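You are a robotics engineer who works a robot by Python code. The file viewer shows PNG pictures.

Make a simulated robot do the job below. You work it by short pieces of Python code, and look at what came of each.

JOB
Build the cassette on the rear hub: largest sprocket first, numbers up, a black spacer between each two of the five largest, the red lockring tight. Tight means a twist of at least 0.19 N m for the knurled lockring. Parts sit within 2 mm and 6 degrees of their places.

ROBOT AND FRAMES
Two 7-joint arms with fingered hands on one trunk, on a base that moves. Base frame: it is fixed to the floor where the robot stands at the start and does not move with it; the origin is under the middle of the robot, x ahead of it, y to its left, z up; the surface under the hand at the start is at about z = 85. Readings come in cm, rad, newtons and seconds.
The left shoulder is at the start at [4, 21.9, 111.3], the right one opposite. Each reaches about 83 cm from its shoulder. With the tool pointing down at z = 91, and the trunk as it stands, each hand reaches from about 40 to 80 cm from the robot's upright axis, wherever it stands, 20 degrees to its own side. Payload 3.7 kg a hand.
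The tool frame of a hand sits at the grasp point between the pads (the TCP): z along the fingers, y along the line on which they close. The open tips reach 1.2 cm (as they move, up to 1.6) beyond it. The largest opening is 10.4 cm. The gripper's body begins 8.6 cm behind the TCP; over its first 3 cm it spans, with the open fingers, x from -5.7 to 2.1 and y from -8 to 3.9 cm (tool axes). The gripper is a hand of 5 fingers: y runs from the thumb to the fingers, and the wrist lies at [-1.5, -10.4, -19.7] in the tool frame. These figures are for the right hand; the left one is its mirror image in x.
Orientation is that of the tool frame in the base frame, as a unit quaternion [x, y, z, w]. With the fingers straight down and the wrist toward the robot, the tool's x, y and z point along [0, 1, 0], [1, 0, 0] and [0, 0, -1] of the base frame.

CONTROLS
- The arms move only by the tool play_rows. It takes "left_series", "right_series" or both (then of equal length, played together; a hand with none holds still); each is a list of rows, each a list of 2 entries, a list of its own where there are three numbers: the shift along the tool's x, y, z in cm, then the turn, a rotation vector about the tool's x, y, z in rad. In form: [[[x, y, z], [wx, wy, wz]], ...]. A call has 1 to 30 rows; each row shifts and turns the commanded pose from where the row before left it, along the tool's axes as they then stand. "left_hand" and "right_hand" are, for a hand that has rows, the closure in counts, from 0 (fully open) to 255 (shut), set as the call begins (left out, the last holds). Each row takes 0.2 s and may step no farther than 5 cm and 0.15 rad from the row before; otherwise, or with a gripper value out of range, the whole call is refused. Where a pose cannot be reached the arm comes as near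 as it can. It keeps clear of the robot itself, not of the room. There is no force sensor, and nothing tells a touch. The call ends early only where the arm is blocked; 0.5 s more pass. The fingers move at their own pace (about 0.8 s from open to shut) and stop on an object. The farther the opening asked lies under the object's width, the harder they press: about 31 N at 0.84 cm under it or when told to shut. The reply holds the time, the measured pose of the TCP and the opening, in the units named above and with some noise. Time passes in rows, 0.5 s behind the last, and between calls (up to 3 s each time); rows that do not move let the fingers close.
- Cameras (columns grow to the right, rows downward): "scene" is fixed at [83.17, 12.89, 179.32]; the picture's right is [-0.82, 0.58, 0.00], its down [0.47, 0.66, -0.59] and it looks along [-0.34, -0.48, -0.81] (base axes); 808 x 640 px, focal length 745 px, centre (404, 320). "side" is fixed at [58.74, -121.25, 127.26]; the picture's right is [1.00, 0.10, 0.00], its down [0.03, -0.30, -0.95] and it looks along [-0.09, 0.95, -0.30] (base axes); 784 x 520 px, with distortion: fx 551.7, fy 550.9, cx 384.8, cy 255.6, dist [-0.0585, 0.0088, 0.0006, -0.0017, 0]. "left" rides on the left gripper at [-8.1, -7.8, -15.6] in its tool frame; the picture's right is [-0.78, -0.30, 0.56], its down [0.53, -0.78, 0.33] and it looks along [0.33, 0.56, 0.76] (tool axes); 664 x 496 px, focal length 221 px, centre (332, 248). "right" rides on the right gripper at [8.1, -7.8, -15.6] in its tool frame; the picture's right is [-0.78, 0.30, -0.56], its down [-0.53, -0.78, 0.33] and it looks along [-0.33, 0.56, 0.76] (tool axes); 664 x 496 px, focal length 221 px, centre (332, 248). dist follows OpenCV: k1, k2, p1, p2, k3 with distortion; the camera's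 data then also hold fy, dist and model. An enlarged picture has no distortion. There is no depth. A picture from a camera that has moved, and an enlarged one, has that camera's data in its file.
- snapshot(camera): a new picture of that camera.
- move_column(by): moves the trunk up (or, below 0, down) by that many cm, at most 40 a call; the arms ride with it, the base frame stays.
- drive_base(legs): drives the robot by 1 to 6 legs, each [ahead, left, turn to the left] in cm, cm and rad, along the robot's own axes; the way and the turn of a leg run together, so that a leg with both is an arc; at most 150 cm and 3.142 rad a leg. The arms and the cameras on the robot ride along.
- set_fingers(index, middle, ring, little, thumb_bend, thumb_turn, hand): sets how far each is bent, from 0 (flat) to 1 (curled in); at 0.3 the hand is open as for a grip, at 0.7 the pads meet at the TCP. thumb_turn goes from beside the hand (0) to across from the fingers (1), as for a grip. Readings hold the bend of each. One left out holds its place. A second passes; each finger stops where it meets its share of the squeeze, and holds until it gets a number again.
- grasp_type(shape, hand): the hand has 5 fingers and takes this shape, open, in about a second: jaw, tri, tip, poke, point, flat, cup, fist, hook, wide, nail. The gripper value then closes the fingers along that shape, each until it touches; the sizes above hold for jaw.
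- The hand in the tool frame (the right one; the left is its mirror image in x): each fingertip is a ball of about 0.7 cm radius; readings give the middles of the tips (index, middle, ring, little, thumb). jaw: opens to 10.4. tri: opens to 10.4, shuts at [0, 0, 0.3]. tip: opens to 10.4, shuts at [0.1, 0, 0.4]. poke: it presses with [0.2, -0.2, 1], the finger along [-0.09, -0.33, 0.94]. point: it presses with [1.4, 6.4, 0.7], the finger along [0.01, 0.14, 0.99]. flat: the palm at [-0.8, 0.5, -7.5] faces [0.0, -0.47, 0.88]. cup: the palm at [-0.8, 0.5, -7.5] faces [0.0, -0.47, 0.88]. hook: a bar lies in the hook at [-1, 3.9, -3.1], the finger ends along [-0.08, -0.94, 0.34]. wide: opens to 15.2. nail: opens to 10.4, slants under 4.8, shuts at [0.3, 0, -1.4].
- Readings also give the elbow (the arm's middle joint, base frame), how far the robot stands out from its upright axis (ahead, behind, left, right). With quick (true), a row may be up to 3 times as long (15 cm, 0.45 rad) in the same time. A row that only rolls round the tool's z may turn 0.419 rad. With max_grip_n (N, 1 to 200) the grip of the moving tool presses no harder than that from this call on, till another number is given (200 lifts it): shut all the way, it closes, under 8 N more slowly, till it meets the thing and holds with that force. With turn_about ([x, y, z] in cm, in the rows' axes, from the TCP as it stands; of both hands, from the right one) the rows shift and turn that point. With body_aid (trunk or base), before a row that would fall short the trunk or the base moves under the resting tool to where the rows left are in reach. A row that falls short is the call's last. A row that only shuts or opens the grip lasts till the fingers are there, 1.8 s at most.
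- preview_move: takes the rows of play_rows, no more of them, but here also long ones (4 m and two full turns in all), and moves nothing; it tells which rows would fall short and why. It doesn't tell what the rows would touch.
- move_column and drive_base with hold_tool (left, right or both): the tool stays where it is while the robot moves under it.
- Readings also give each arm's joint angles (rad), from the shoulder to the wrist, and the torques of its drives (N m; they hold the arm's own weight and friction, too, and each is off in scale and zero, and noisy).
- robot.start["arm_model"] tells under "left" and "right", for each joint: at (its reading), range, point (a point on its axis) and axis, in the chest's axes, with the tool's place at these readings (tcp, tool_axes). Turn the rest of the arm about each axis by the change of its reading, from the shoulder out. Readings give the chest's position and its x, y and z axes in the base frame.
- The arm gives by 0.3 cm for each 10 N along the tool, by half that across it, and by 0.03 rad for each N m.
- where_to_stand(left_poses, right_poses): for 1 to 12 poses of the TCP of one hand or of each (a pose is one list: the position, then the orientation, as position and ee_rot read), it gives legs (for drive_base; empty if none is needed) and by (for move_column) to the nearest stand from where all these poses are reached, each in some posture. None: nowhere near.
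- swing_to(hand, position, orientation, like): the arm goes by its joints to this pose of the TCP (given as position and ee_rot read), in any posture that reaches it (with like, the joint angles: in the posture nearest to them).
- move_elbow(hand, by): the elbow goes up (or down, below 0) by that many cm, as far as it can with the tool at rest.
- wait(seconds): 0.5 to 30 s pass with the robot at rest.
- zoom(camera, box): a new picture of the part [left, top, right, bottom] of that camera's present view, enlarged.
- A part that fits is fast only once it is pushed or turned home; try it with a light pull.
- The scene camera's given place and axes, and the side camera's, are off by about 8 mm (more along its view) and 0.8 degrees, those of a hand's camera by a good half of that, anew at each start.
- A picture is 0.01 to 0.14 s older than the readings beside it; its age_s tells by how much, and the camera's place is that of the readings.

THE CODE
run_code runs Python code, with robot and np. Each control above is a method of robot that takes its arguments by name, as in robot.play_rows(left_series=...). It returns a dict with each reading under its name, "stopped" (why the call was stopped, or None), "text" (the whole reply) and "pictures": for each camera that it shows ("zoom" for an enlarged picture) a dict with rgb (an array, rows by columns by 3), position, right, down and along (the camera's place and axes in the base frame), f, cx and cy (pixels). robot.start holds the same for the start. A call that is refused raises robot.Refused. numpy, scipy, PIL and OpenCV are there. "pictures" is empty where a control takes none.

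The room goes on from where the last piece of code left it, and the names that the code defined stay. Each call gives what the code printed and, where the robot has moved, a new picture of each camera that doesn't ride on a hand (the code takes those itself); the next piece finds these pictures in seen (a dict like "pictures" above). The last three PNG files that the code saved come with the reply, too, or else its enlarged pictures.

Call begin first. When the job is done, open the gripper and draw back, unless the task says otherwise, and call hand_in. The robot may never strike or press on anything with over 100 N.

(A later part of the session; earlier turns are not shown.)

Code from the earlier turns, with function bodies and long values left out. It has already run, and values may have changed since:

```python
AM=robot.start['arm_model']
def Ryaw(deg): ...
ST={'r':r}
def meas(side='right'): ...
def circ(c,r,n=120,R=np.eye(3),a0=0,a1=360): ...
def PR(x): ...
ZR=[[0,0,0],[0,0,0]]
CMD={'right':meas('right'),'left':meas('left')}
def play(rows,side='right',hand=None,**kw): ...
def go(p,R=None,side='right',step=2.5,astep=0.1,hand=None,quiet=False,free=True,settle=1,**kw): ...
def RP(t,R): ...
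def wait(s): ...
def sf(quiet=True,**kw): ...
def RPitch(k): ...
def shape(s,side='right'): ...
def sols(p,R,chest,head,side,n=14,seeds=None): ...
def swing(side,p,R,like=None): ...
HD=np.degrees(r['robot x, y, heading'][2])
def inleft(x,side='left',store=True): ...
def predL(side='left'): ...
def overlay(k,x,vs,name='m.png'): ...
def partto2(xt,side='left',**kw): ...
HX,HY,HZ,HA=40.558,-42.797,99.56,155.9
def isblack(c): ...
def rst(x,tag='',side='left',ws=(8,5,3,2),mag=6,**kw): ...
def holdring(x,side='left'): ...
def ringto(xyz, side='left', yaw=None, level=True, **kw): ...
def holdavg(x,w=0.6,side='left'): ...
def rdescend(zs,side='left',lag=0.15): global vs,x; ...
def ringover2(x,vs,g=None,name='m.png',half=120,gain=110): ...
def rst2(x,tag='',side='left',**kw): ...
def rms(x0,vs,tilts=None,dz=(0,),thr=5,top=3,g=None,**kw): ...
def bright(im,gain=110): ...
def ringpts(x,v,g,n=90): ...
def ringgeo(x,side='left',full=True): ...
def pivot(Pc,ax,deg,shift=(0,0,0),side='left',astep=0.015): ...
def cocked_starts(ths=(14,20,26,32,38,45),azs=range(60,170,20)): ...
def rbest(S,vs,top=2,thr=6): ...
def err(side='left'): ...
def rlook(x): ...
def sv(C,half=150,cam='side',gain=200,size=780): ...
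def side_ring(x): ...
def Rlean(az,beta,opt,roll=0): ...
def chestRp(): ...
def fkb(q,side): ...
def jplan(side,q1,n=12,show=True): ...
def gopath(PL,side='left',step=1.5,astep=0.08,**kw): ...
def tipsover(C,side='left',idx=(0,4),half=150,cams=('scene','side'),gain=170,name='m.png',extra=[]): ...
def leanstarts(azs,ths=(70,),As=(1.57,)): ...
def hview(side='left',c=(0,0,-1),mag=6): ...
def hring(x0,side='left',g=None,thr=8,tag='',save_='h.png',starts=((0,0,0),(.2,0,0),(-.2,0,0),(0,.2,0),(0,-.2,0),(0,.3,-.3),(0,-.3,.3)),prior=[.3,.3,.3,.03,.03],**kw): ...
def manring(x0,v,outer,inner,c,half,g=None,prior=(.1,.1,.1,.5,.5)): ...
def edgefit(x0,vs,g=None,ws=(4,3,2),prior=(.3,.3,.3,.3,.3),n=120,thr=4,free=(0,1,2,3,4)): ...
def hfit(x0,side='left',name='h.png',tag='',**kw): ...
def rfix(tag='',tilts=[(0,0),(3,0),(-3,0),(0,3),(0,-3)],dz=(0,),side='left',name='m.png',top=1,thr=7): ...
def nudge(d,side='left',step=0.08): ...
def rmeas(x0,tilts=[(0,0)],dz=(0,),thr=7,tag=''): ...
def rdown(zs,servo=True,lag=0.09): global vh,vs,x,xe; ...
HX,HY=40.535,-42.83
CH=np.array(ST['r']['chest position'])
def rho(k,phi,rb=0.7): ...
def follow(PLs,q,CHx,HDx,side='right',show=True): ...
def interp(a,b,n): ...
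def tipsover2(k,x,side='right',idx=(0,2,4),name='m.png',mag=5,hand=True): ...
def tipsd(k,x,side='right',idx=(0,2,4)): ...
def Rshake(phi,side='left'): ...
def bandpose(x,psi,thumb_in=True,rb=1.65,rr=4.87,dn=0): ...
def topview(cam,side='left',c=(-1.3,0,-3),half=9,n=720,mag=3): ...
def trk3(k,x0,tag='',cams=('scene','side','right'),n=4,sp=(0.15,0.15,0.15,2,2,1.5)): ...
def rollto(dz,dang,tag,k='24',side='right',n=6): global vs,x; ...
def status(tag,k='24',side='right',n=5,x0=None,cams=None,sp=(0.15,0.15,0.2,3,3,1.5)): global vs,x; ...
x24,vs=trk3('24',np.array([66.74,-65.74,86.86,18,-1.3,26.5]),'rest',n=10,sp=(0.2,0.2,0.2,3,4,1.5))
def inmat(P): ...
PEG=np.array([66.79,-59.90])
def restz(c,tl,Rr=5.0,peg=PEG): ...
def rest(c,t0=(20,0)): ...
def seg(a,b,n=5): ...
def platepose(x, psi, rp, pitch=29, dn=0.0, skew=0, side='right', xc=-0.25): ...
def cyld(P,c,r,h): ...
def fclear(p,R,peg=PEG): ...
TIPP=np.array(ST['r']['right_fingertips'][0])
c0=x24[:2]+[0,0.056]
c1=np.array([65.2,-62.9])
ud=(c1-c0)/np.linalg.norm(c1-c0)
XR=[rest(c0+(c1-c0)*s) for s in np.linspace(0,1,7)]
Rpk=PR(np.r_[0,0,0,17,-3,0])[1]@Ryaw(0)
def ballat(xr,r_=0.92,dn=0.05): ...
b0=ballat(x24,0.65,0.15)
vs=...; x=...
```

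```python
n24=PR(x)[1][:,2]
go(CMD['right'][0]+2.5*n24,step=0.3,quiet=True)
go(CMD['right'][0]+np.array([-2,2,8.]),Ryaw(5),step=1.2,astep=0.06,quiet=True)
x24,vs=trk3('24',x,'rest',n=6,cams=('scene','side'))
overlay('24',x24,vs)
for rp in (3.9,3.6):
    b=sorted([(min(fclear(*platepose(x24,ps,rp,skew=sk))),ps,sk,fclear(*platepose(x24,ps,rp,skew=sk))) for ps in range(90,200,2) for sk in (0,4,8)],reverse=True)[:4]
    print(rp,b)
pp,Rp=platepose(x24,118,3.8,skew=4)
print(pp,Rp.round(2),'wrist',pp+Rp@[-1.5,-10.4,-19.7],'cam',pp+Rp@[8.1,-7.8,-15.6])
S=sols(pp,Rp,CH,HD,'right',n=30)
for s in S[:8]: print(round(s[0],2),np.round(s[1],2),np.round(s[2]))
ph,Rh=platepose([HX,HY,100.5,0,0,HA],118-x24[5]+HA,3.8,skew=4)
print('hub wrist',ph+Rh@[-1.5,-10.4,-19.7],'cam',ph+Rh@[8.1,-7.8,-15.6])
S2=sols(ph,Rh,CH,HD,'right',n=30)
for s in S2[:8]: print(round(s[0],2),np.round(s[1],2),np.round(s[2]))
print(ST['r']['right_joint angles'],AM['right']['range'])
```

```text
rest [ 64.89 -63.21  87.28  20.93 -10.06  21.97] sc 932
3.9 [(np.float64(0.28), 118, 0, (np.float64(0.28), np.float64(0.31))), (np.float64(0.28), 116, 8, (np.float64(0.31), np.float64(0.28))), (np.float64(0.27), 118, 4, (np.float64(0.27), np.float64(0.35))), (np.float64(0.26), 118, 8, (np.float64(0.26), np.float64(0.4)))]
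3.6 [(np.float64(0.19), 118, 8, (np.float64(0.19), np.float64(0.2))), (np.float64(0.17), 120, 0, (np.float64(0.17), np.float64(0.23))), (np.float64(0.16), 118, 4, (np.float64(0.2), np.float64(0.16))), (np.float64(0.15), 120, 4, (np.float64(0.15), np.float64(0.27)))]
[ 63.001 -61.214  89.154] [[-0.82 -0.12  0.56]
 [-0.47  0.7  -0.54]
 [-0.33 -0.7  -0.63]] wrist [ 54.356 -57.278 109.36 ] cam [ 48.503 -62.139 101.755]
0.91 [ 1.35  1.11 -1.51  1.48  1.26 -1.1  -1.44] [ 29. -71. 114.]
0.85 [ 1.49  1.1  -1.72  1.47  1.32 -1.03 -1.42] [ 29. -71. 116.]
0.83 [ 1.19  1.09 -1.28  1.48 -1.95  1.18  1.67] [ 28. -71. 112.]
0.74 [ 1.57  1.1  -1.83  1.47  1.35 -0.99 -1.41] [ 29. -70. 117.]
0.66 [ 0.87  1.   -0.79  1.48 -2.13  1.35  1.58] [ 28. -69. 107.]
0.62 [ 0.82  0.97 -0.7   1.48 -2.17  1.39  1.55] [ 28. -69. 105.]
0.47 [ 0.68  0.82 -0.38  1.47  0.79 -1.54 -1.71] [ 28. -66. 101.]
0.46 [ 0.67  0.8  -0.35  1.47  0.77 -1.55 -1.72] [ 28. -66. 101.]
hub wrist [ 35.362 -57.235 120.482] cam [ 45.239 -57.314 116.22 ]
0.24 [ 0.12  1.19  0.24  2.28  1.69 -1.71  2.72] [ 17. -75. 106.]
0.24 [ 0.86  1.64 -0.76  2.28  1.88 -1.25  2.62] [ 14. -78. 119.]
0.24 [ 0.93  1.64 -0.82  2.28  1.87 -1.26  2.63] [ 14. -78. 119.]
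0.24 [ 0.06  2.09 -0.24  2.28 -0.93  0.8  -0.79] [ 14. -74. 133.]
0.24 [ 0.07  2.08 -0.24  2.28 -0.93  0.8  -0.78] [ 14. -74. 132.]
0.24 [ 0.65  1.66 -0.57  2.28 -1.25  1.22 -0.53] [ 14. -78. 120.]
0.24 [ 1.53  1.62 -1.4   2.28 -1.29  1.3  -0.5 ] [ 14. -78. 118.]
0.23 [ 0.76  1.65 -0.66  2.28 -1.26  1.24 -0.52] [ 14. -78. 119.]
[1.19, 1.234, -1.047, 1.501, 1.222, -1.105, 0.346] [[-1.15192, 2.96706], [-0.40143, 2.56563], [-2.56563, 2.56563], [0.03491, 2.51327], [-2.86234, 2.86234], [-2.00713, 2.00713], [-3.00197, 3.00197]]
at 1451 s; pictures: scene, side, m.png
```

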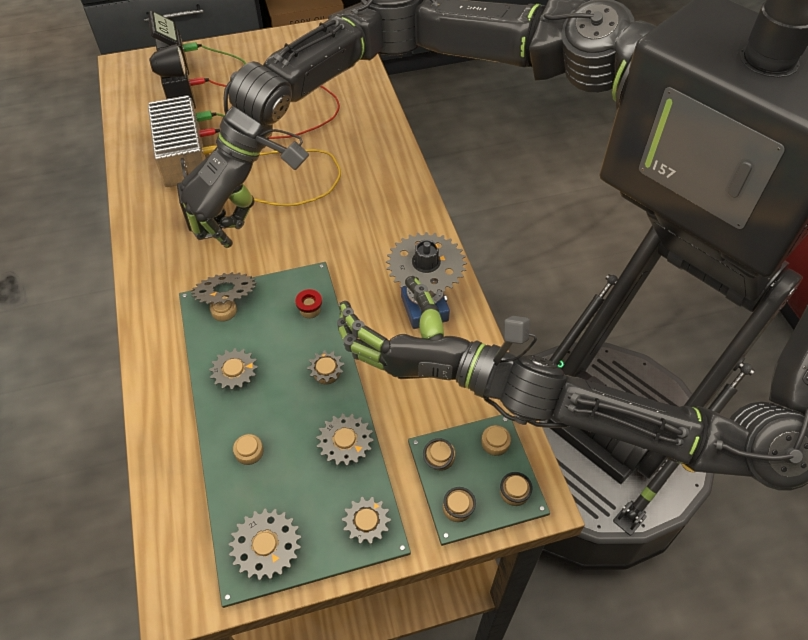

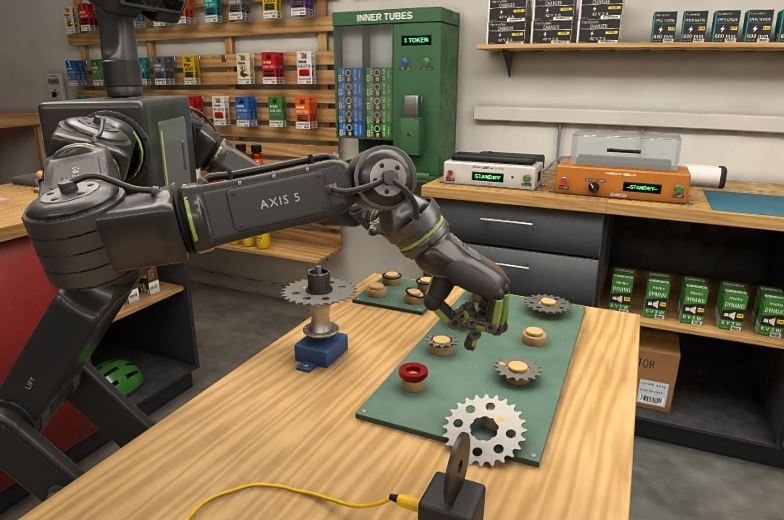

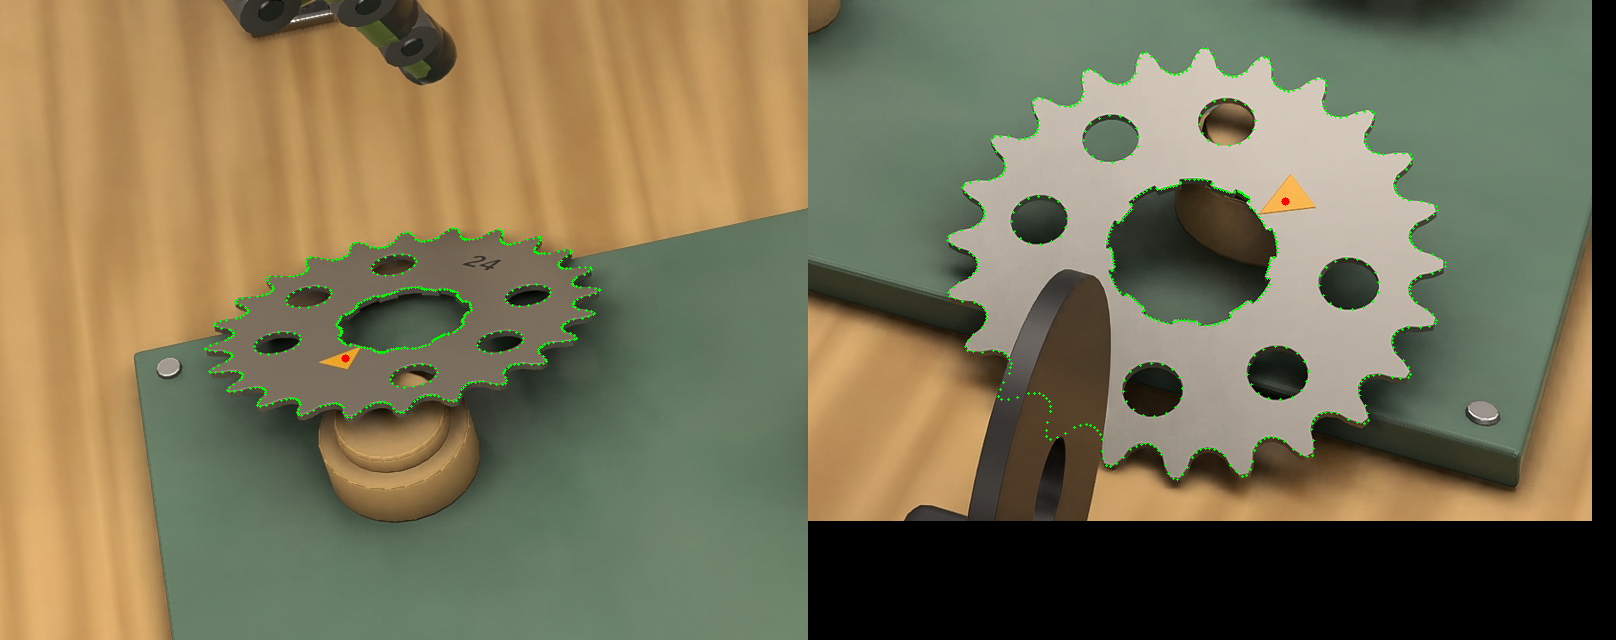

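```python
go([50,-16,110],Rshake(-80),side='left',step=2.0,astep=0.06)
go([62,-56,108],Ryaw(30),step=2.0,astep=0.08)
pS=np.array([60,-57,106.]); qB=np.array([1.19,1.09,-1.28,1.48,-1.95,1.18,1.67])
s=sols(pS,Rp,CH,HD,'right',n=0,seeds=[qB]); print(s[0][0],s[0][1].round(2),s[0][2])
qS=s[0][1]
_=jplan('right',qS,n=8)
lv=platepose([58,-52,99,0,0,x24[5]],118,3.8,skew=4)
PLs=interp((pS,Rp),(pp,Rp),3)+interp((pp,Rp),lv,3)
for a in np.linspace(0,HA-x24[5],8)[1:]: PLs.append(platepose([58,-52,101.5,0,0,0],118+a,3.8,skew=4))
PLs+=interp(PLs[-1],(ph,Rh),3)
_=follow(PLs,qS,CH,HD,'right')
```

```text
go left [ 50. -16. 110.] yaw 10.0 err [ 0.05 -0.16  0.07] [ 0.12 -0.1  -0.13] q [ 0.72  0.71 -0.77  1.97  1.09 -0.35  1.52]
go right [ 62. -56. 108.] yaw 30.0 err [-0.09  0.06 -0.1 ] [0.16 0.04 0.16] q [ 1.43  1.12 -1.    1.4   1.5  -1.35 -0.11]
0.397125178166962 [ 1.49  1.08 -1.17  1.65 -1.84  1.61  1.77] [ 29.474 -70.174 116.712]
[ 70.7 -58.8 113.6] z [ 0.43 -0.11 -0.9 ] cam [ 55. -52. 123.]
[ 75.  -58.3 122.6] z [ 0.79 -0.16 -0.6 ] cam [ 57. -51. 123.]
[ 74.3 -52.9 130.2] z [ 0.97 -0.04 -0.25] cam [ 57. -49. 124.]
[ 70.4 -44.7 131.8] z [ 0.97  0.22 -0.07] cam [ 54. -48. 122.]
[ 65.8 -38.6 126. ] z [ 0.89  0.43 -0.18] cam [ 52. -50. 118.]
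[ 62.8 -38.7 116.1] z [ 0.8   0.37 -0.48] cam [ 50. -53. 116.]
[ 61.4 -46.  107.9] z [ 0.72 -0.01 -0.7 ] cam [ 48. -57. 116.]
[ 59.8 -57.1 105.7] z [ 0.56 -0.54 -0.63] cam [ 45. -58. 118.]
[ 61.  -58.4 100.4] 0.54 [ 1.38  1.11 -1.2   1.63 -1.89  1.47  1.75] [ 29. -71. 115.]
[ 62.  -59.8  94.8] 0.69 [ 1.28  1.12 -1.24  1.57 -1.93  1.32  1.71] [ 28. -71. 113.]
[ 63.  -61.2  89.2] 0.83 [ 1.18  1.09 -1.28  1.48 -1.95  1.18  1.67] [ 28. -71. 112.]
[ 60.8 -57.3  92.9] 0.58 [ 1.28  1.02 -1.3   1.6  -2.03  1.43  1.81] [ 30. -69. 113.]
[ 58.6 -53.3  96.6] 0.33 [ 1.37  0.92 -1.33  1.67 -2.05  1.68  1.91] [ 33. -66. 114.]
[ 56.4 -49.4 100.3] 0.1 [ 1.45  0.78 -1.35  1.69 -2.02  1.91  1.99] [ 36. -63. 115.]
[ 55.6 -50.1 102.8] 0.17 [ 1.49  0.92 -1.33  1.88 -1.98  1.84  1.71] [ 33. -66. 116.]
[ 55.1 -51.  102.8] 0.32 [ 1.48  1.09 -1.31  2.01 -1.95  1.68  1.39] [ 29. -70. 116.]
[ 55.  -52.  102.8] 0.45 [ 1.45  1.25 -1.29  2.06 -1.87  1.51  0.98] [ 25. -73. 116.]
[ 55.1 -53.  102.8] 0.5 [ 1.43  1.37 -1.27  2.01 -1.72  1.36  0.5 ] [ 22. -75. 117.]
[ 55.6 -53.8 102.8] 0.64 [ 1.42  1.41 -1.26  1.88 -1.54  1.31 -0.02] [ 21. -76. 117.]
[ 56.3 -54.5 102.8] 0.63 [ 1.42  1.37 -1.25  1.67 -1.37  1.37 -0.52] [ 22. -75. 117.]
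[ 57.2 -54.9 102.8] 0.48 [ 1.43  1.26 -1.24  1.42 -1.29  1.52 -0.98] [ 25. -74. 116.]
[ 51.4 -51.9 102.5] 0.57 [ 1.39  1.41 -1.24  1.74 -1.27  1.44 -0.81] [ 21. -76. 117.]
[ 45.6 -48.8 102.2] 0.49 [ 1.38  1.53 -1.25  2.02 -1.27  1.36 -0.66] [ 17. -77. 117.]
[ 39.8 -45.8 101.8] 0.24 [ 1.37  1.62 -1.25  2.28 -1.28  1.29 -0.51] [ 14. -78. 118.]
at 1455 s; pictures: scene, side
```

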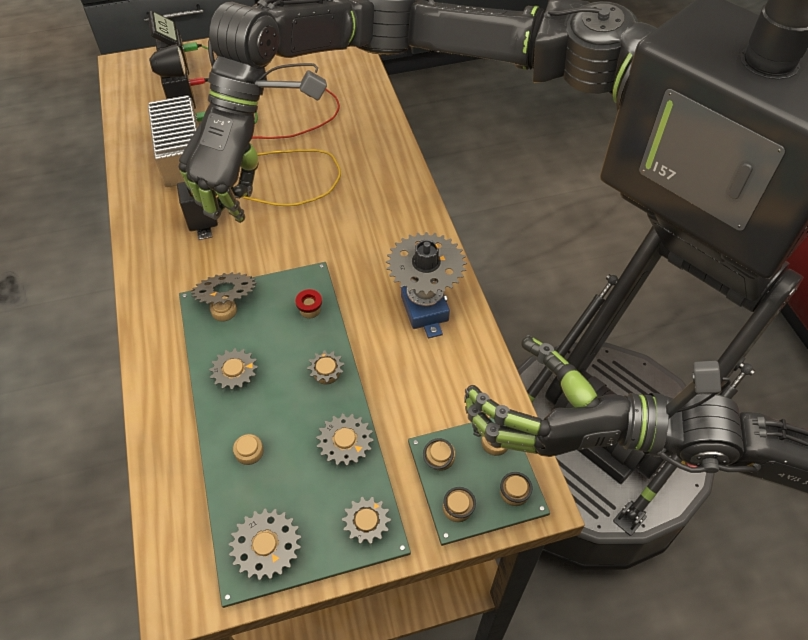

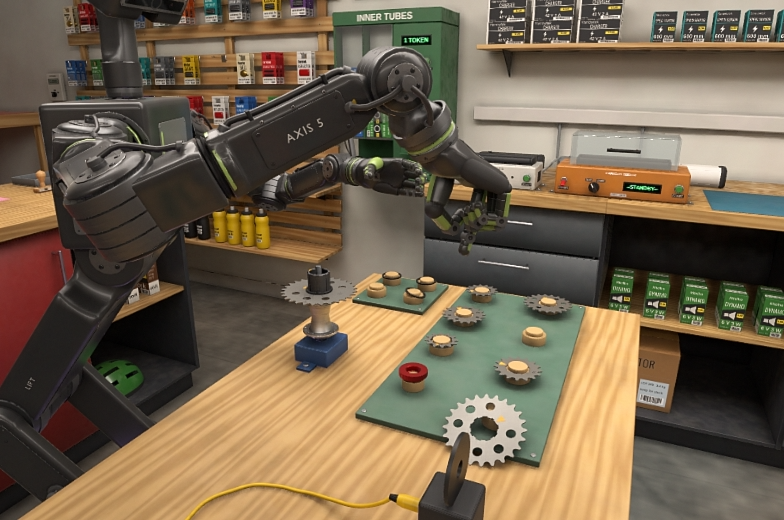

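```python
try:
    swing('right',pS,Rp,like=qS)
except robot.Refused as e:
    print('refused',e)
    q0=np.array(ST['r']['right_joint angles'])
    for s_ in (0.3,0.7):
        qm=q0+s_*(qS-q0); pm,Rm,_=fkb(qm,'right'); swing('right',pm,Rm,like=qm)
    swing('right',pS,Rp,like=qS)
shape('jaw','right'); play([ZR]*2,'right',0,max_grip_n=200)
sf(index=0.58,middle=0.58,ring=1.0,little=1.0,thumb_bend=0.70,thumb_turn=1.0); wait(1)
err('right'); print(ST['r']['right_bend'],ST['r']['chest position'])
```

```text
None [60.0, -56.97, 106.2] [1.499, 1.07, -1.164, 1.648, -1.845, 1.621, 1.773] [29.54, -70.52, 116.87]
   err [-0.13  0.04 -0.12] [-0.1   0.25 -0.09] [[0.67, 2.44, 0.41], [-1.1, 2.43, 0.4], [-0.03, -0.77, 0.28]]
[0.57, 0.57, 0.88, 0.81, 0.69, 1.0] [0.61, -25.85, 116.85]
at 1465 s; pictures: scene, side
```

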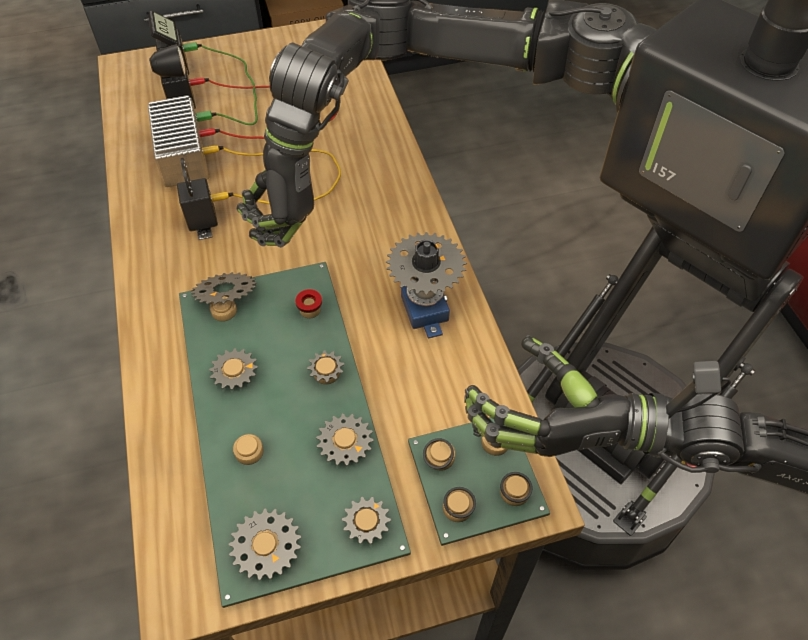

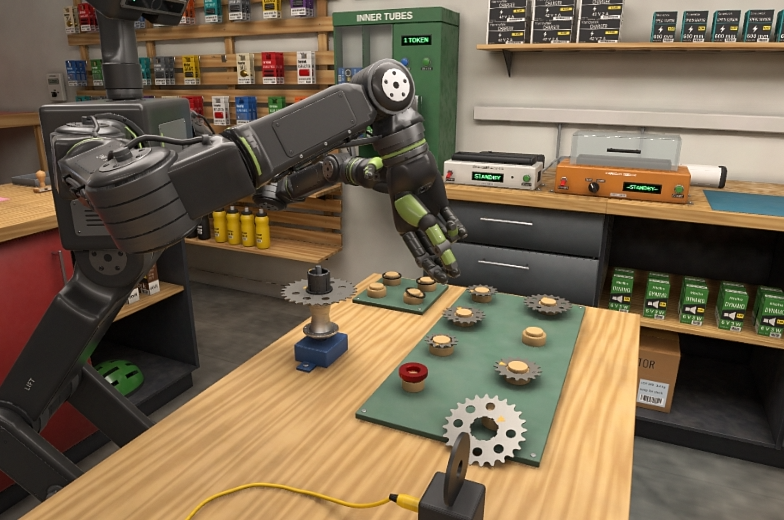

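```python
sf(index=0.45,middle=0.45,ring=1.0,little=1.0); wait(0.5); print(ST['r']['right_bend'])
sf(index=0.58,middle=0.58); sf(thumb_bend=0.70); wait(0.5); print(ST['r']['right_bend'],ST['r']['right_fingertips'])
pp,Rp=platepose(x24,118,3.8,skew=4,dn=0.1)
n24=PR(x24)[1][:,2]; f24=Rp@np.array([0,-np.sin(np.radians(29)),np.cos(np.radians(29))])
print([fclear(pp-s*f24,Rp) for s in (0,0.5,1,1.5,2.4)])
if min(ST['r']['right_bend'][2:4])>0.97:
    go(pp-2.6*f24+[0,0,4],Rp,step=1.5)
    go(pp-2.6*f24+[0,0,0.3],Rp,step=0.6)
    wait(0.5); err('right')
    tipsover2('24',x24,idx=(0,1,4),mag=5)
```

```text
[0.45, 0.45, 1.0, 0.91, 0.7, 1.0]
[0.57, 0.57, 1.0, 1.0, 0.7, 1.0] [[0.52, 2.41, 0.4], [-1.1, 2.4, 0.39], [-2.56, -1.03, -6.3], [-3.63, -0.84, -6.79], [-0.03, -0.77, 0.28]]
[(np.float64(0.15), np.float64(0.27)), (np.float64(0.26), np.float64(0.65)), (np.float64(0.37), np.float64(1.05)), (np.float64(0.47), np.float64(1.48)), (np.float64(0.66), np.float64(2.28))]
go right [ 61.592 -59.075  93.611] yaw 99.4 err [-0.01  0.07 -0.04] [-0.01  0.21  0.08] q [ 1.25  1.1  -1.22  1.59 -1.95  1.33  1.74]
go right [ 61.592 -59.075  89.911] yaw 99.4 err [-0.01  0.02 -0.02] [-0.01  0.21  0.08] q [ 1.18  1.09 -1.24  1.58 -1.99  1.24  1.76]
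   err [-0.01  0.02  0.02] [-0.01  0.14  0.06] [[0.52, 2.41, 0.4], [-1.1, 2.4, 0.39], [-0.03, -0.77, 0.28]]
   tips r [6.57 6.67 5.12] gap off deg [6.1 7.1 0.8] n [-0.7  -0.69  2.14]
at 1475 s; pictures: scene, side, m.png
```

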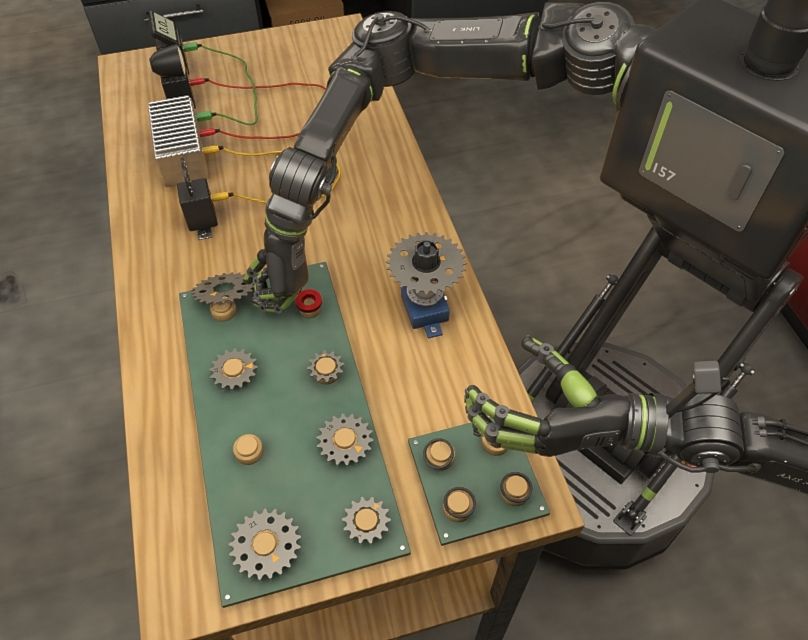

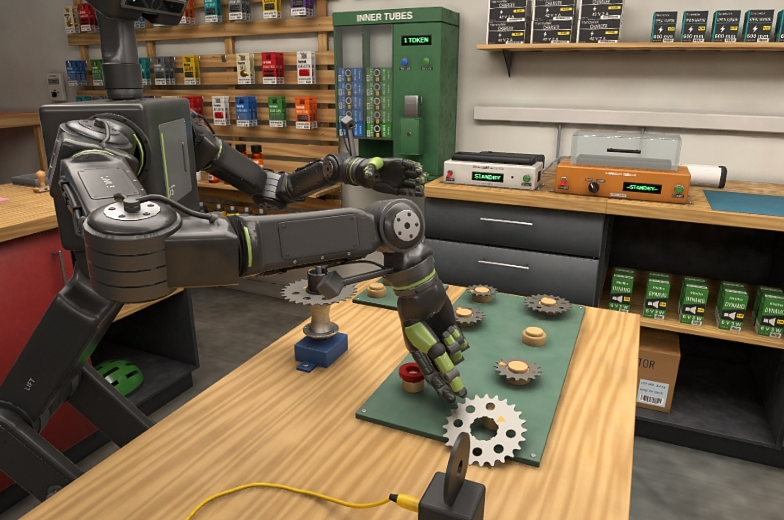

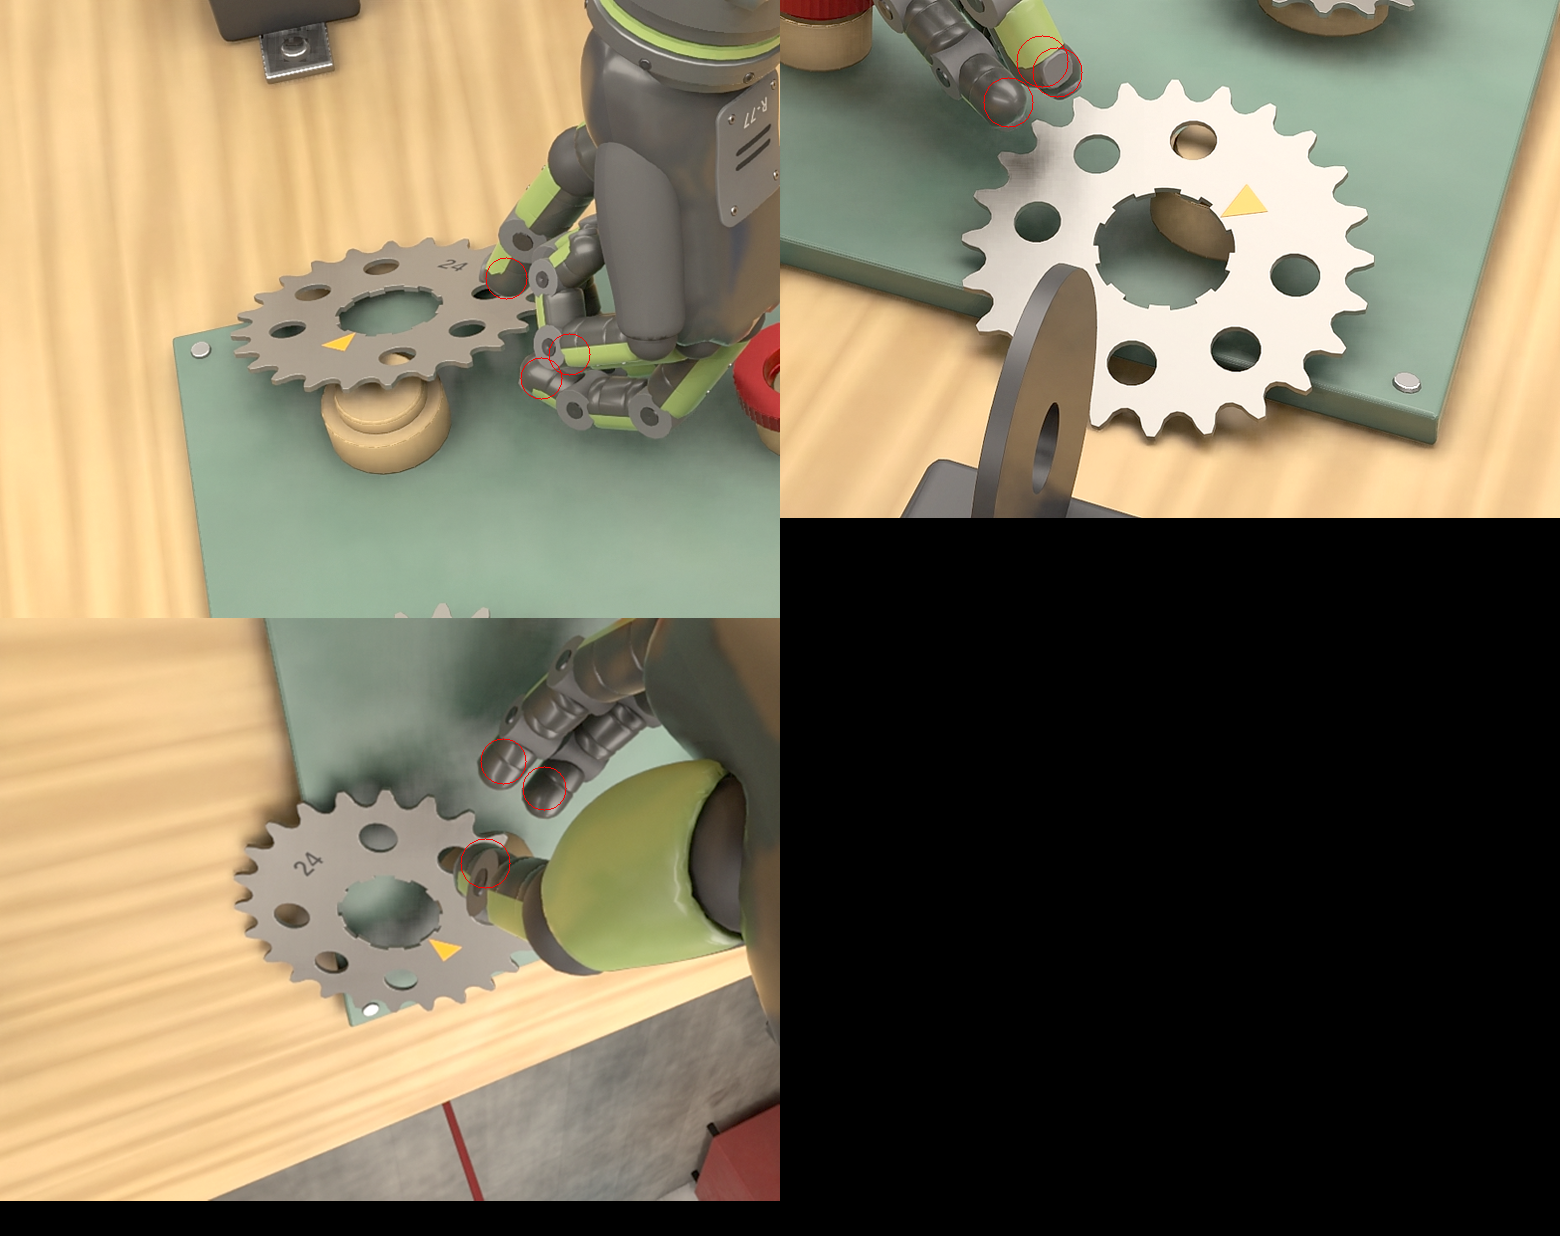

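```python
def tipsin(x,side='right',idx=(0,1,4)):
    t,Rd=PR(x); p,R=meas(side); T=p+np.array(ST['r'][side+'_fingertips'])[list(idx)]@R.T; D=(T-t)@Rd
    print('     r',np.round(np.hypot(D[:,0],D[:,1]),2),'n',np.round(D[:,2]+0.09,2),'z',np.round(T[:,2],2),np.array(ST['r'][side+'_fingertips'])[list(idx)].tolist())
pin_=pp+[0,0,0.03]
go(pin_-2.6*f24,Rp,step=0.2,quiet=True,free=False)
x=x24.copy()
for s in (1.8,1.2,0.6,0.0):
    go(pin_-s*f24,Rp,step=0.2,quiet=True,free=False)
    x,vs=trk3('24',x,'in %.1f'%s,n=3,cams=('scene','side')); tipsin(x)
    if np.linalg.norm(x[:3]-x24[:3])>0.15: print('moved'); break
tipsover2('24',x,idx=(0,1,4),mag=6)
```

```text
in 1.8 [ 64.89 -63.21  87.28  20.93 -10.06  21.97] sc 869
     r [5.72 5.81 4.26] n [-0.96 -0.95  1.88] z [87.34 87.89 89.83] [[0.52, 2.41, 0.4], [-1.1, 2.4, 0.39], [-0.03, -0.77, 0.28]]
in 1.2 [ 64.89 -63.22  87.28  21.44  -9.13  22.18] sc 844
     r [5.17 5.28 3.75] n [-0.81 -0.78  2.06] z [87.45 88.   89.94] [[0.52, 2.41, 0.4], [-1.1, 2.4, 0.39], [-0.03, -0.77, 0.28]]
in 0.6 [ 64.88 -63.23  87.28  21.4   -9.13  22.19] sc 831
     r [4.55 4.6  3.11] n [-0.99 -0.97  1.87] z [87.07 87.62 89.56] [[0.52, 2.41, 0.4], [-1.1, 2.4, 0.39], [-0.03, -0.77, 0.28]]
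in 0.0 [ 64.88 -63.24  87.28  21.45  -8.93  22.22] sc 816
     r [3.92 4.08 2.5 ] n [-0.97 -0.94  1.9 ] z [87.06 87.61 89.54] [[0.52, 2.41, 0.4], [-1.1, 2.4, 0.39], [-0.03, -0.77, 0.28]]
   tips r [3.92 4.08 2.5 ] gap off deg [-6.2  0.5  0.3] n [-0.97 -0.94  1.9 ]
at 1481 s; pictures: scene, side, m.png
```

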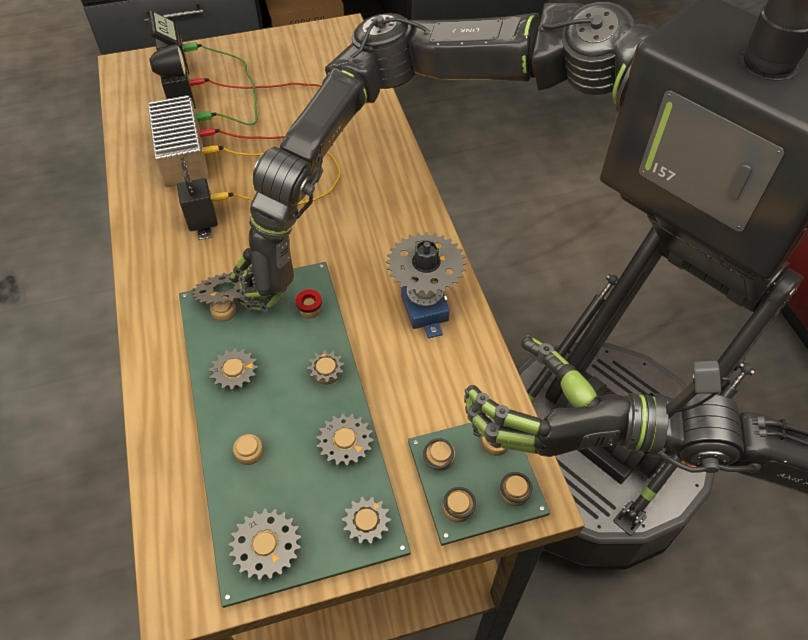

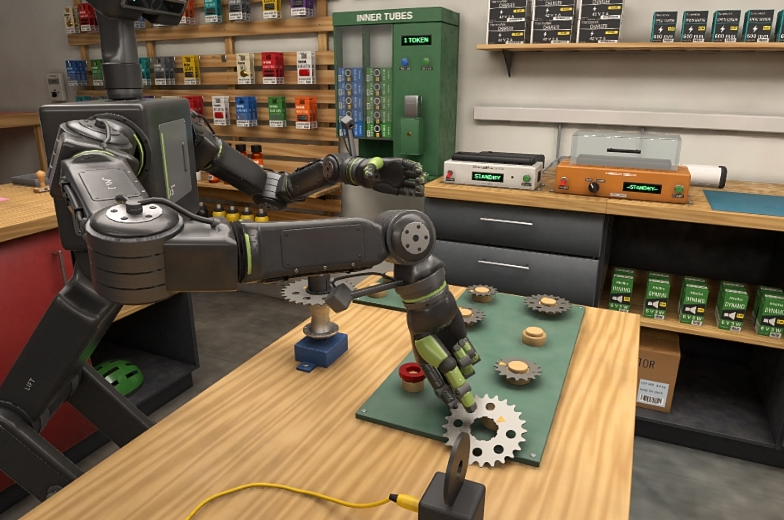

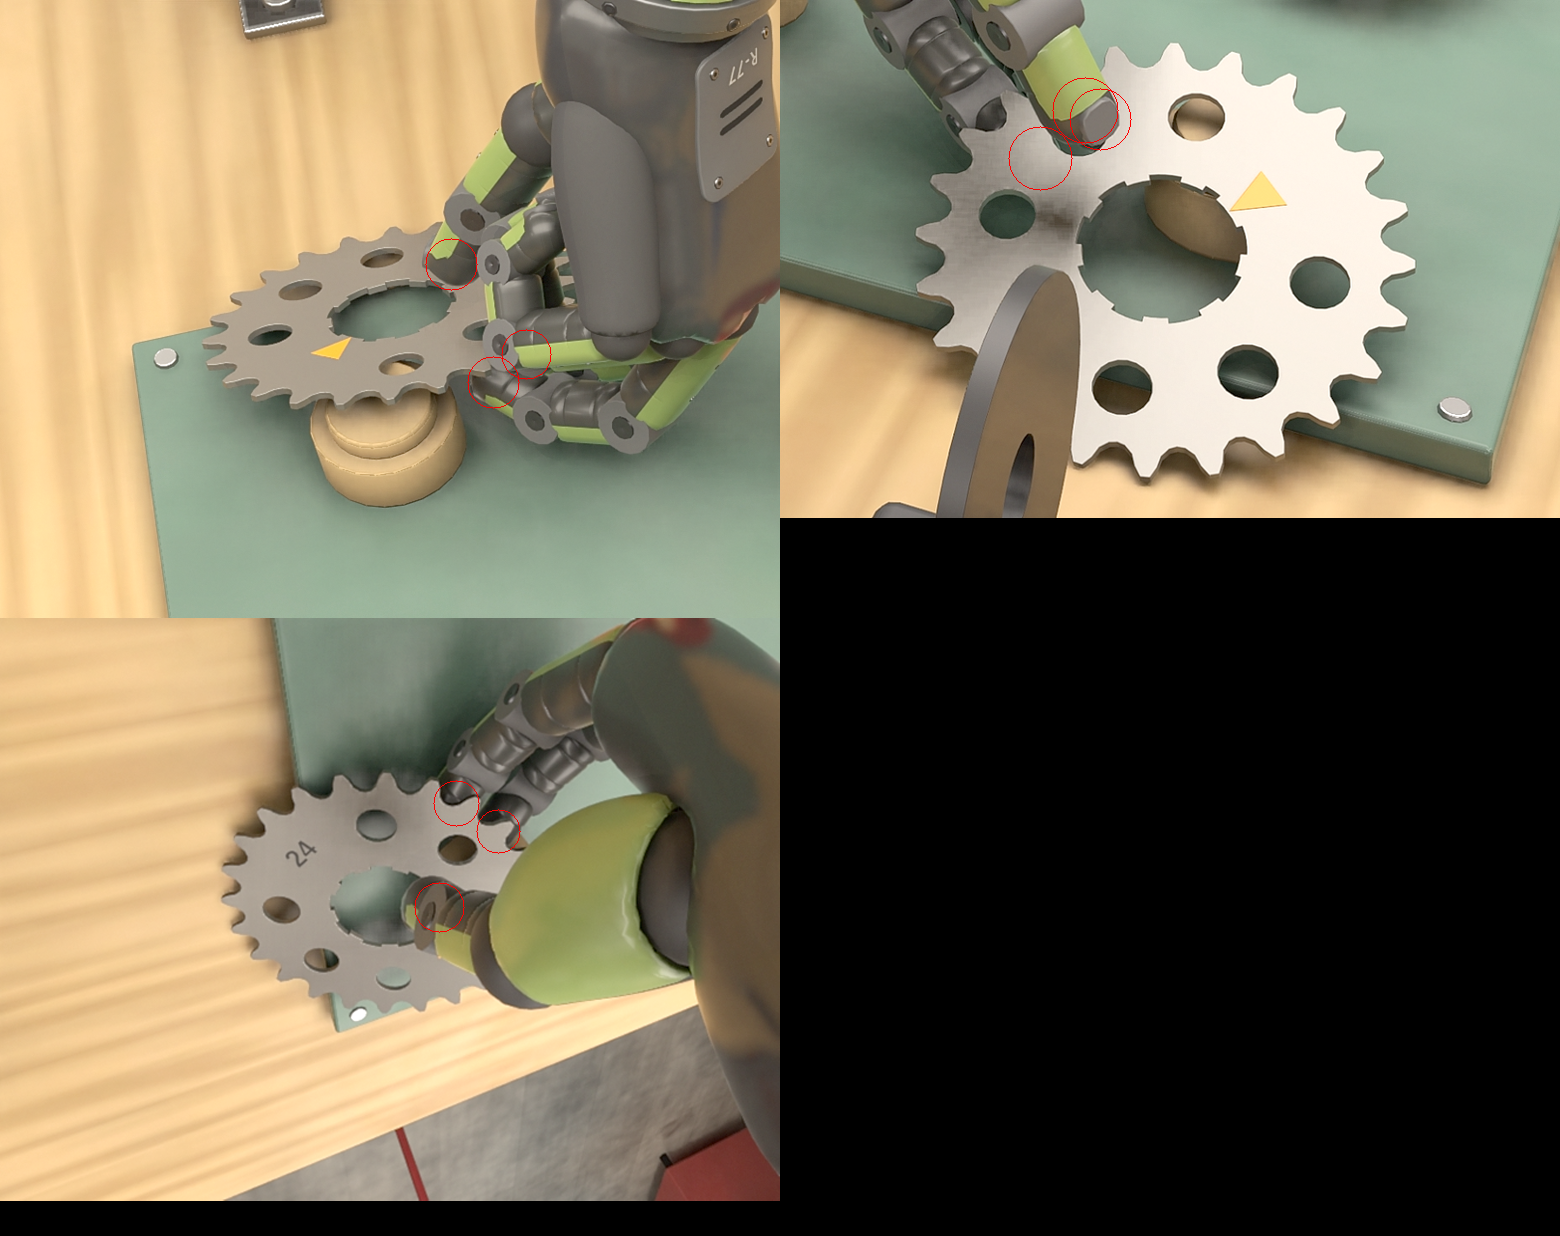

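```python
nudge(0.2*f24,'right',step=0.1)
x,vs=trk3('24',x,'in',n=3,cams=('scene','side')); tipsin(x)
sf(thumb_bend=0.77); x,vs=trk3('24',x,'t.77',n=3,cams=('scene','side')); tipsin(x)
sf(thumb_bend=0.79); x,vs=trk3('24',x,'t.79',n=3,cams=('scene','side')); tipsin(x)
sf(index=0.60,middle=0.595,thumb_bend=0.80); x,vs=trk3('24',x,'sq',n=5,cams=('scene','side')); tipsin(x); print(ST['r']['right_bend'],ST['r']['right_width'])
wait(1); x,vs=trk3('24',x,'sq',n=3,cams=('scene','side')); tipsin(x); print(ST['r']['right_bend'],ST['r']['right_width'])
tipsover2('24',x,idx=(0,1,4),mag=6)
```

```text
in [ 64.88 -63.25  87.27  21.13  -9.46  22.08] sc 817
     r [3.64 3.83 2.21] n [-1.05 -1.02  1.81] z [86.9  87.45 89.38] [[0.52, 2.41, 0.4], [-1.1, 2.4, 0.39], [-0.03, -0.77, 0.28]]
t.77 [ 64.88 -63.25  87.27  20.71 -10.15  21.98] sc 829
     r [3.67 3.84 3.24] n [-1.01 -1.    0.96] z [86.88 87.42 88.68] [[0.52, 2.41, 0.4], [-1.1, 2.4, 0.39], [0.31, 0.49, -0.21]]
t.79 [ 64.87 -63.25  87.27  20.74 -10.08  22.  ] sc 826
     r [3.66 3.84 3.7 ] n [-1.01 -1.    0.76] z [86.89 87.44 88.59] [[0.52, 2.41, 0.4], [-1.1, 2.4, 0.39], [0.34, 0.89, -0.51]]
sq [ 64.76 -63.32  87.27  21.19  -9.04  20.55] sc 805
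     r [3.49 3.86 3.75] n [-0.71 -0.96  0.4 ] z [87.18 87.55 88.36] [[0.63, 1.98, 0.3], [-1.15, 2.27, 0.32], [0.33, 1.14, -0.47]]
[0.6, 0.59, 1.0, 1.0, 0.79, 1.0] 0.0
sq [ 64.71 -63.3   87.27  21.11  -9.39  19.99] sc 824
     r [3.54 3.84 3.78] n [-0.83 -0.94  0.52] z [87.1  87.56 88.47] [[0.56, 2.15, 0.29], [-1.15, 2.27, 0.32], [0.36, 1.08, -0.58]]
[0.6, 0.59, 1.0, 1.0, 0.79, 1.0] 0.0
   tips r [3.54 3.84 3.78] gap off deg [-5.9 -2.3  5.9] n [-0.83 -0.94  0.52]
at 1486 s; pictures: scene, side, m.png
```

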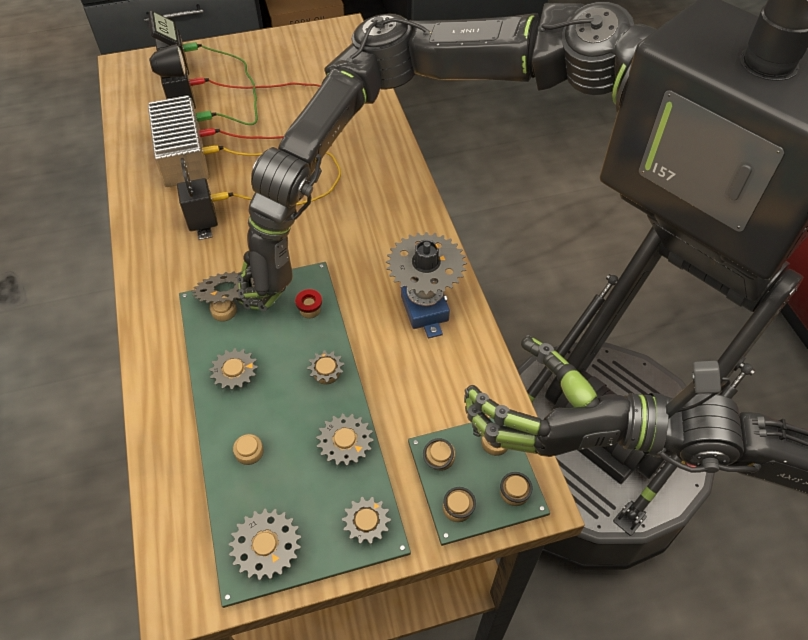

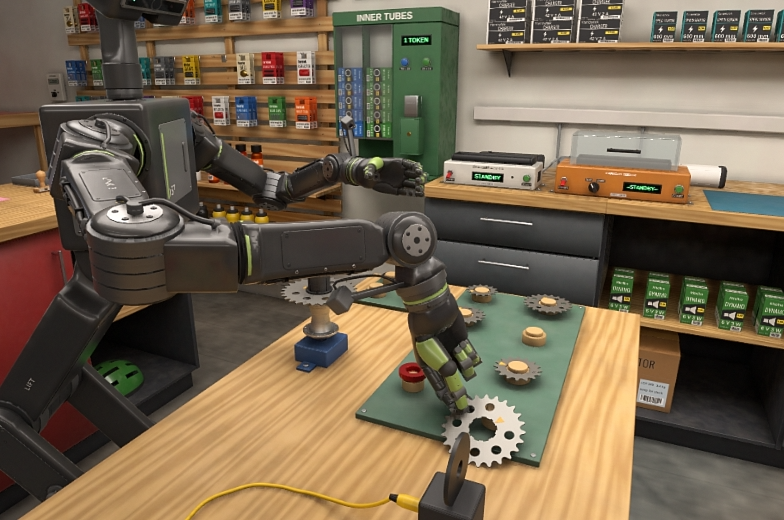

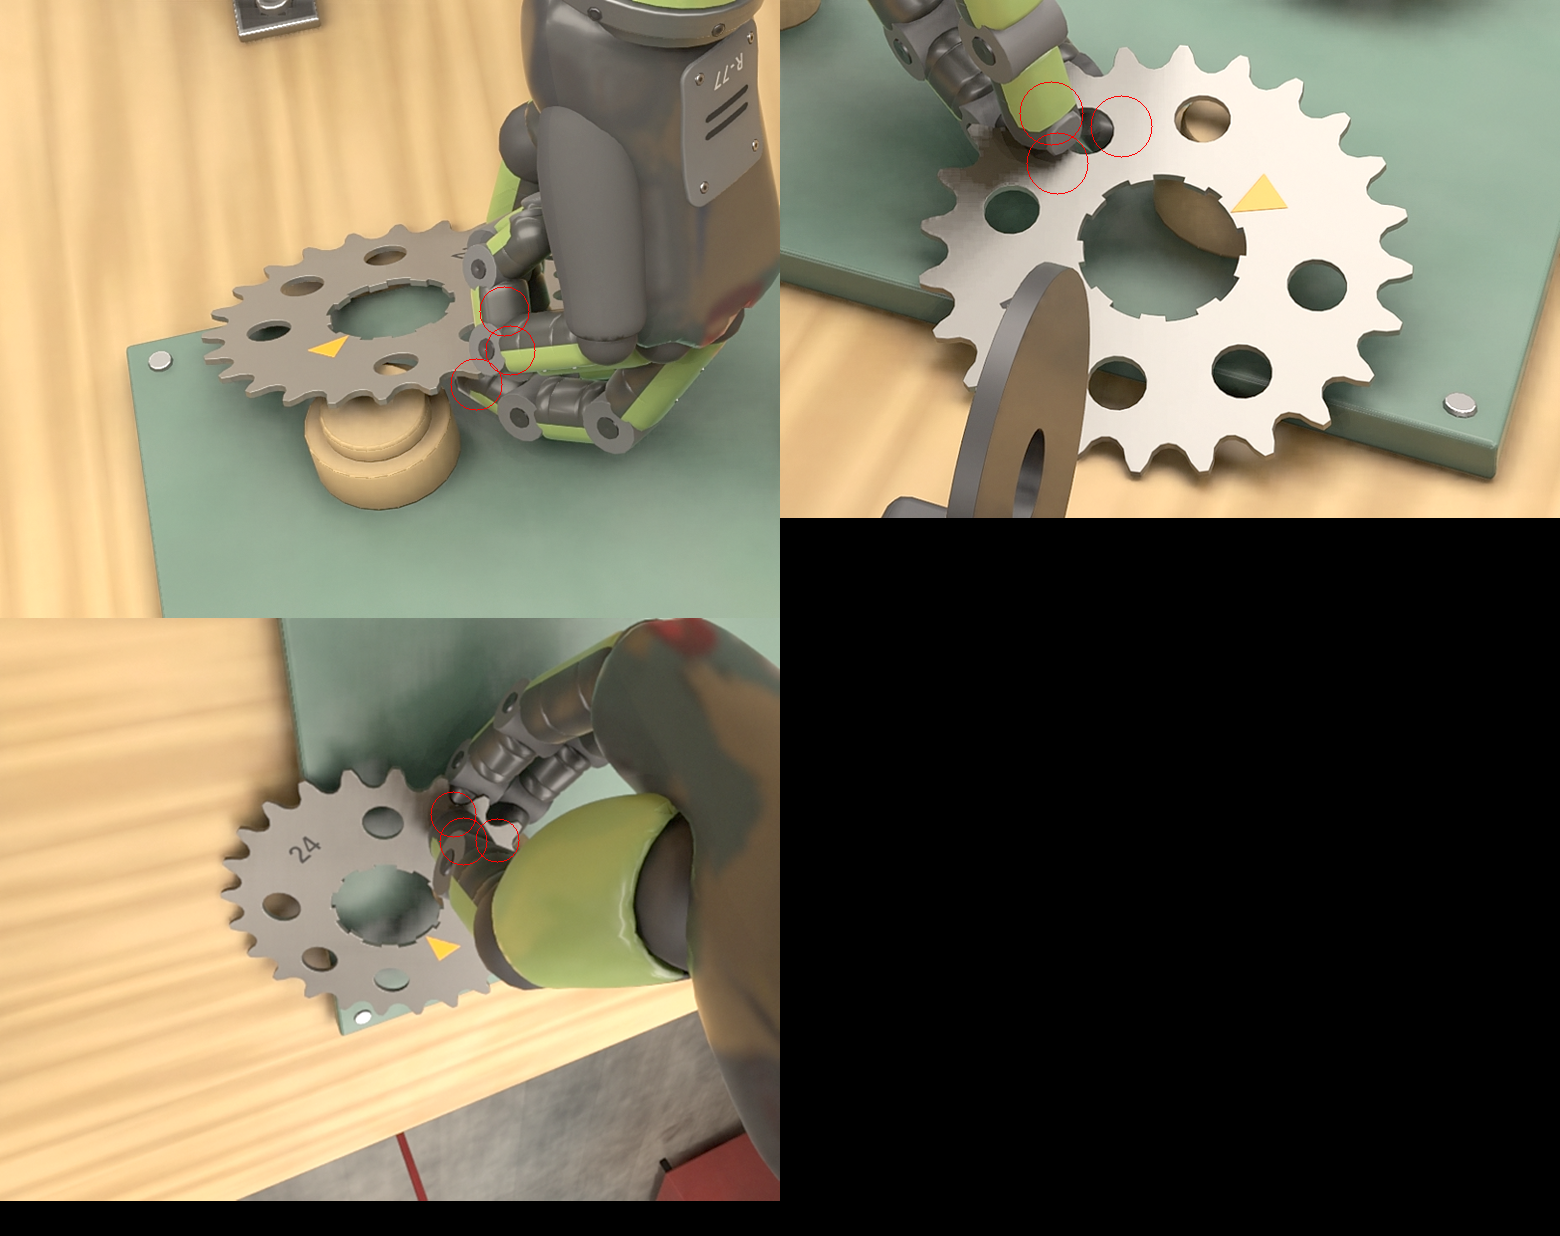

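```python
inleft(x,'right')
def step(d,Q=None,tag='',k='24',side='right',cams=('scene','side'),stp=0.15,astep=0.03,n=5,sp=(0.15,0.15,0.25,4,4,2)):
    global x,vs
    t,Rd=PR(predL(side)); Rd=Rd if Q is None else Q@Rd
    partto2(RP(t+np.array(d),Rd),side=side,step=stp,astep=astep,quiet=True,free=False)
    xp=predL(side); x,vs=trk3(k,xp,tag,n=n,sp=sp,cams=cams); t,Rd=PR(x)
    print('     d',np.round(x-xp,2),'low %.2f'%(circ(t,RPitch(k),360,Rd)[:,2].min()-0.17)); tipsin(x,side); inleft(x,side)
step([0,0,0.4],tag='l1')
step([0,0,0.4],tag='l2')
step([0,0,0.4],tag='l3')
overlay('24',x,vs)
```

```text
in right [ 0.22 -0.31  3.06] n [-0.008 -0.879 -0.477] zero dir -79.1 [[0.56, 2.15, 0.29], [-1.15, 2.27, 0.32], [0.36, 1.08, -0.58]]
l1 [ 64.67 -63.3   87.46  23.78  -9.2   18.65] sc 769
     d [-0.04  0.   -0.21  2.66  0.19 -1.34] low 85.20
     r [3.68 3.91 3.98] n [-0.7  -0.66  0.64] z [87.59 88.21 88.96] [[0.56, 2.15, 0.29], [-1.11, 2.07, 0.28], [0.36, 1.08, -0.58]]
      in right [ 0.32 -0.16  3.17] n [ 0.014 -0.897 -0.441] zero dir -78.0 [[0.56, 2.15, 0.29], [-1.11, 2.07, 0.28], [0.36, 1.08, -0.58]]
l2 [ 64.7  -63.26  87.68  27.05  -8.93  18.16] sc 631
     d [ 0.03  0.04 -0.18  3.28  0.27 -0.49] low 85.19
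     r [3.41 3.71 3.78] n [-0.68 -0.68  0.63] z [87.96 88.58 89.33] [[0.56, 2.15, 0.29], [-1.11, 2.07, 0.28], [0.36, 1.08, -0.58]]
      in right [ 0.34 -0.01  3.28] n [ 0.042 -0.918 -0.395] zero dir -77.6 [[0.56, 2.15, 0.29], [-1.11, 2.07, 0.28], [0.36, 1.08, -0.58]]
l3 [ 64.58 -63.3   88.01  28.21  -8.77  18.09] sc 544
     d [-0.12 -0.04 -0.07  1.15  0.17 -0.07] low 85.44
     r [3.45 3.72 3.84] n [-0.66 -0.67  0.65] z [88.37 88.99 89.74] [[0.56, 2.15, 0.29], [-1.11, 2.07, 0.28], [0.36, 1.08, -0.58]]
      in right [0.48 0.03 3.28] n [ 0.05  -0.924 -0.378] zero dir -77.5 [[0.56, 2.15, 0.29], [-1.11, 2.07, 0.28], [0.36, 1.08, -0.58]]
at 1489 s; pictures: scene, side, m.png
```

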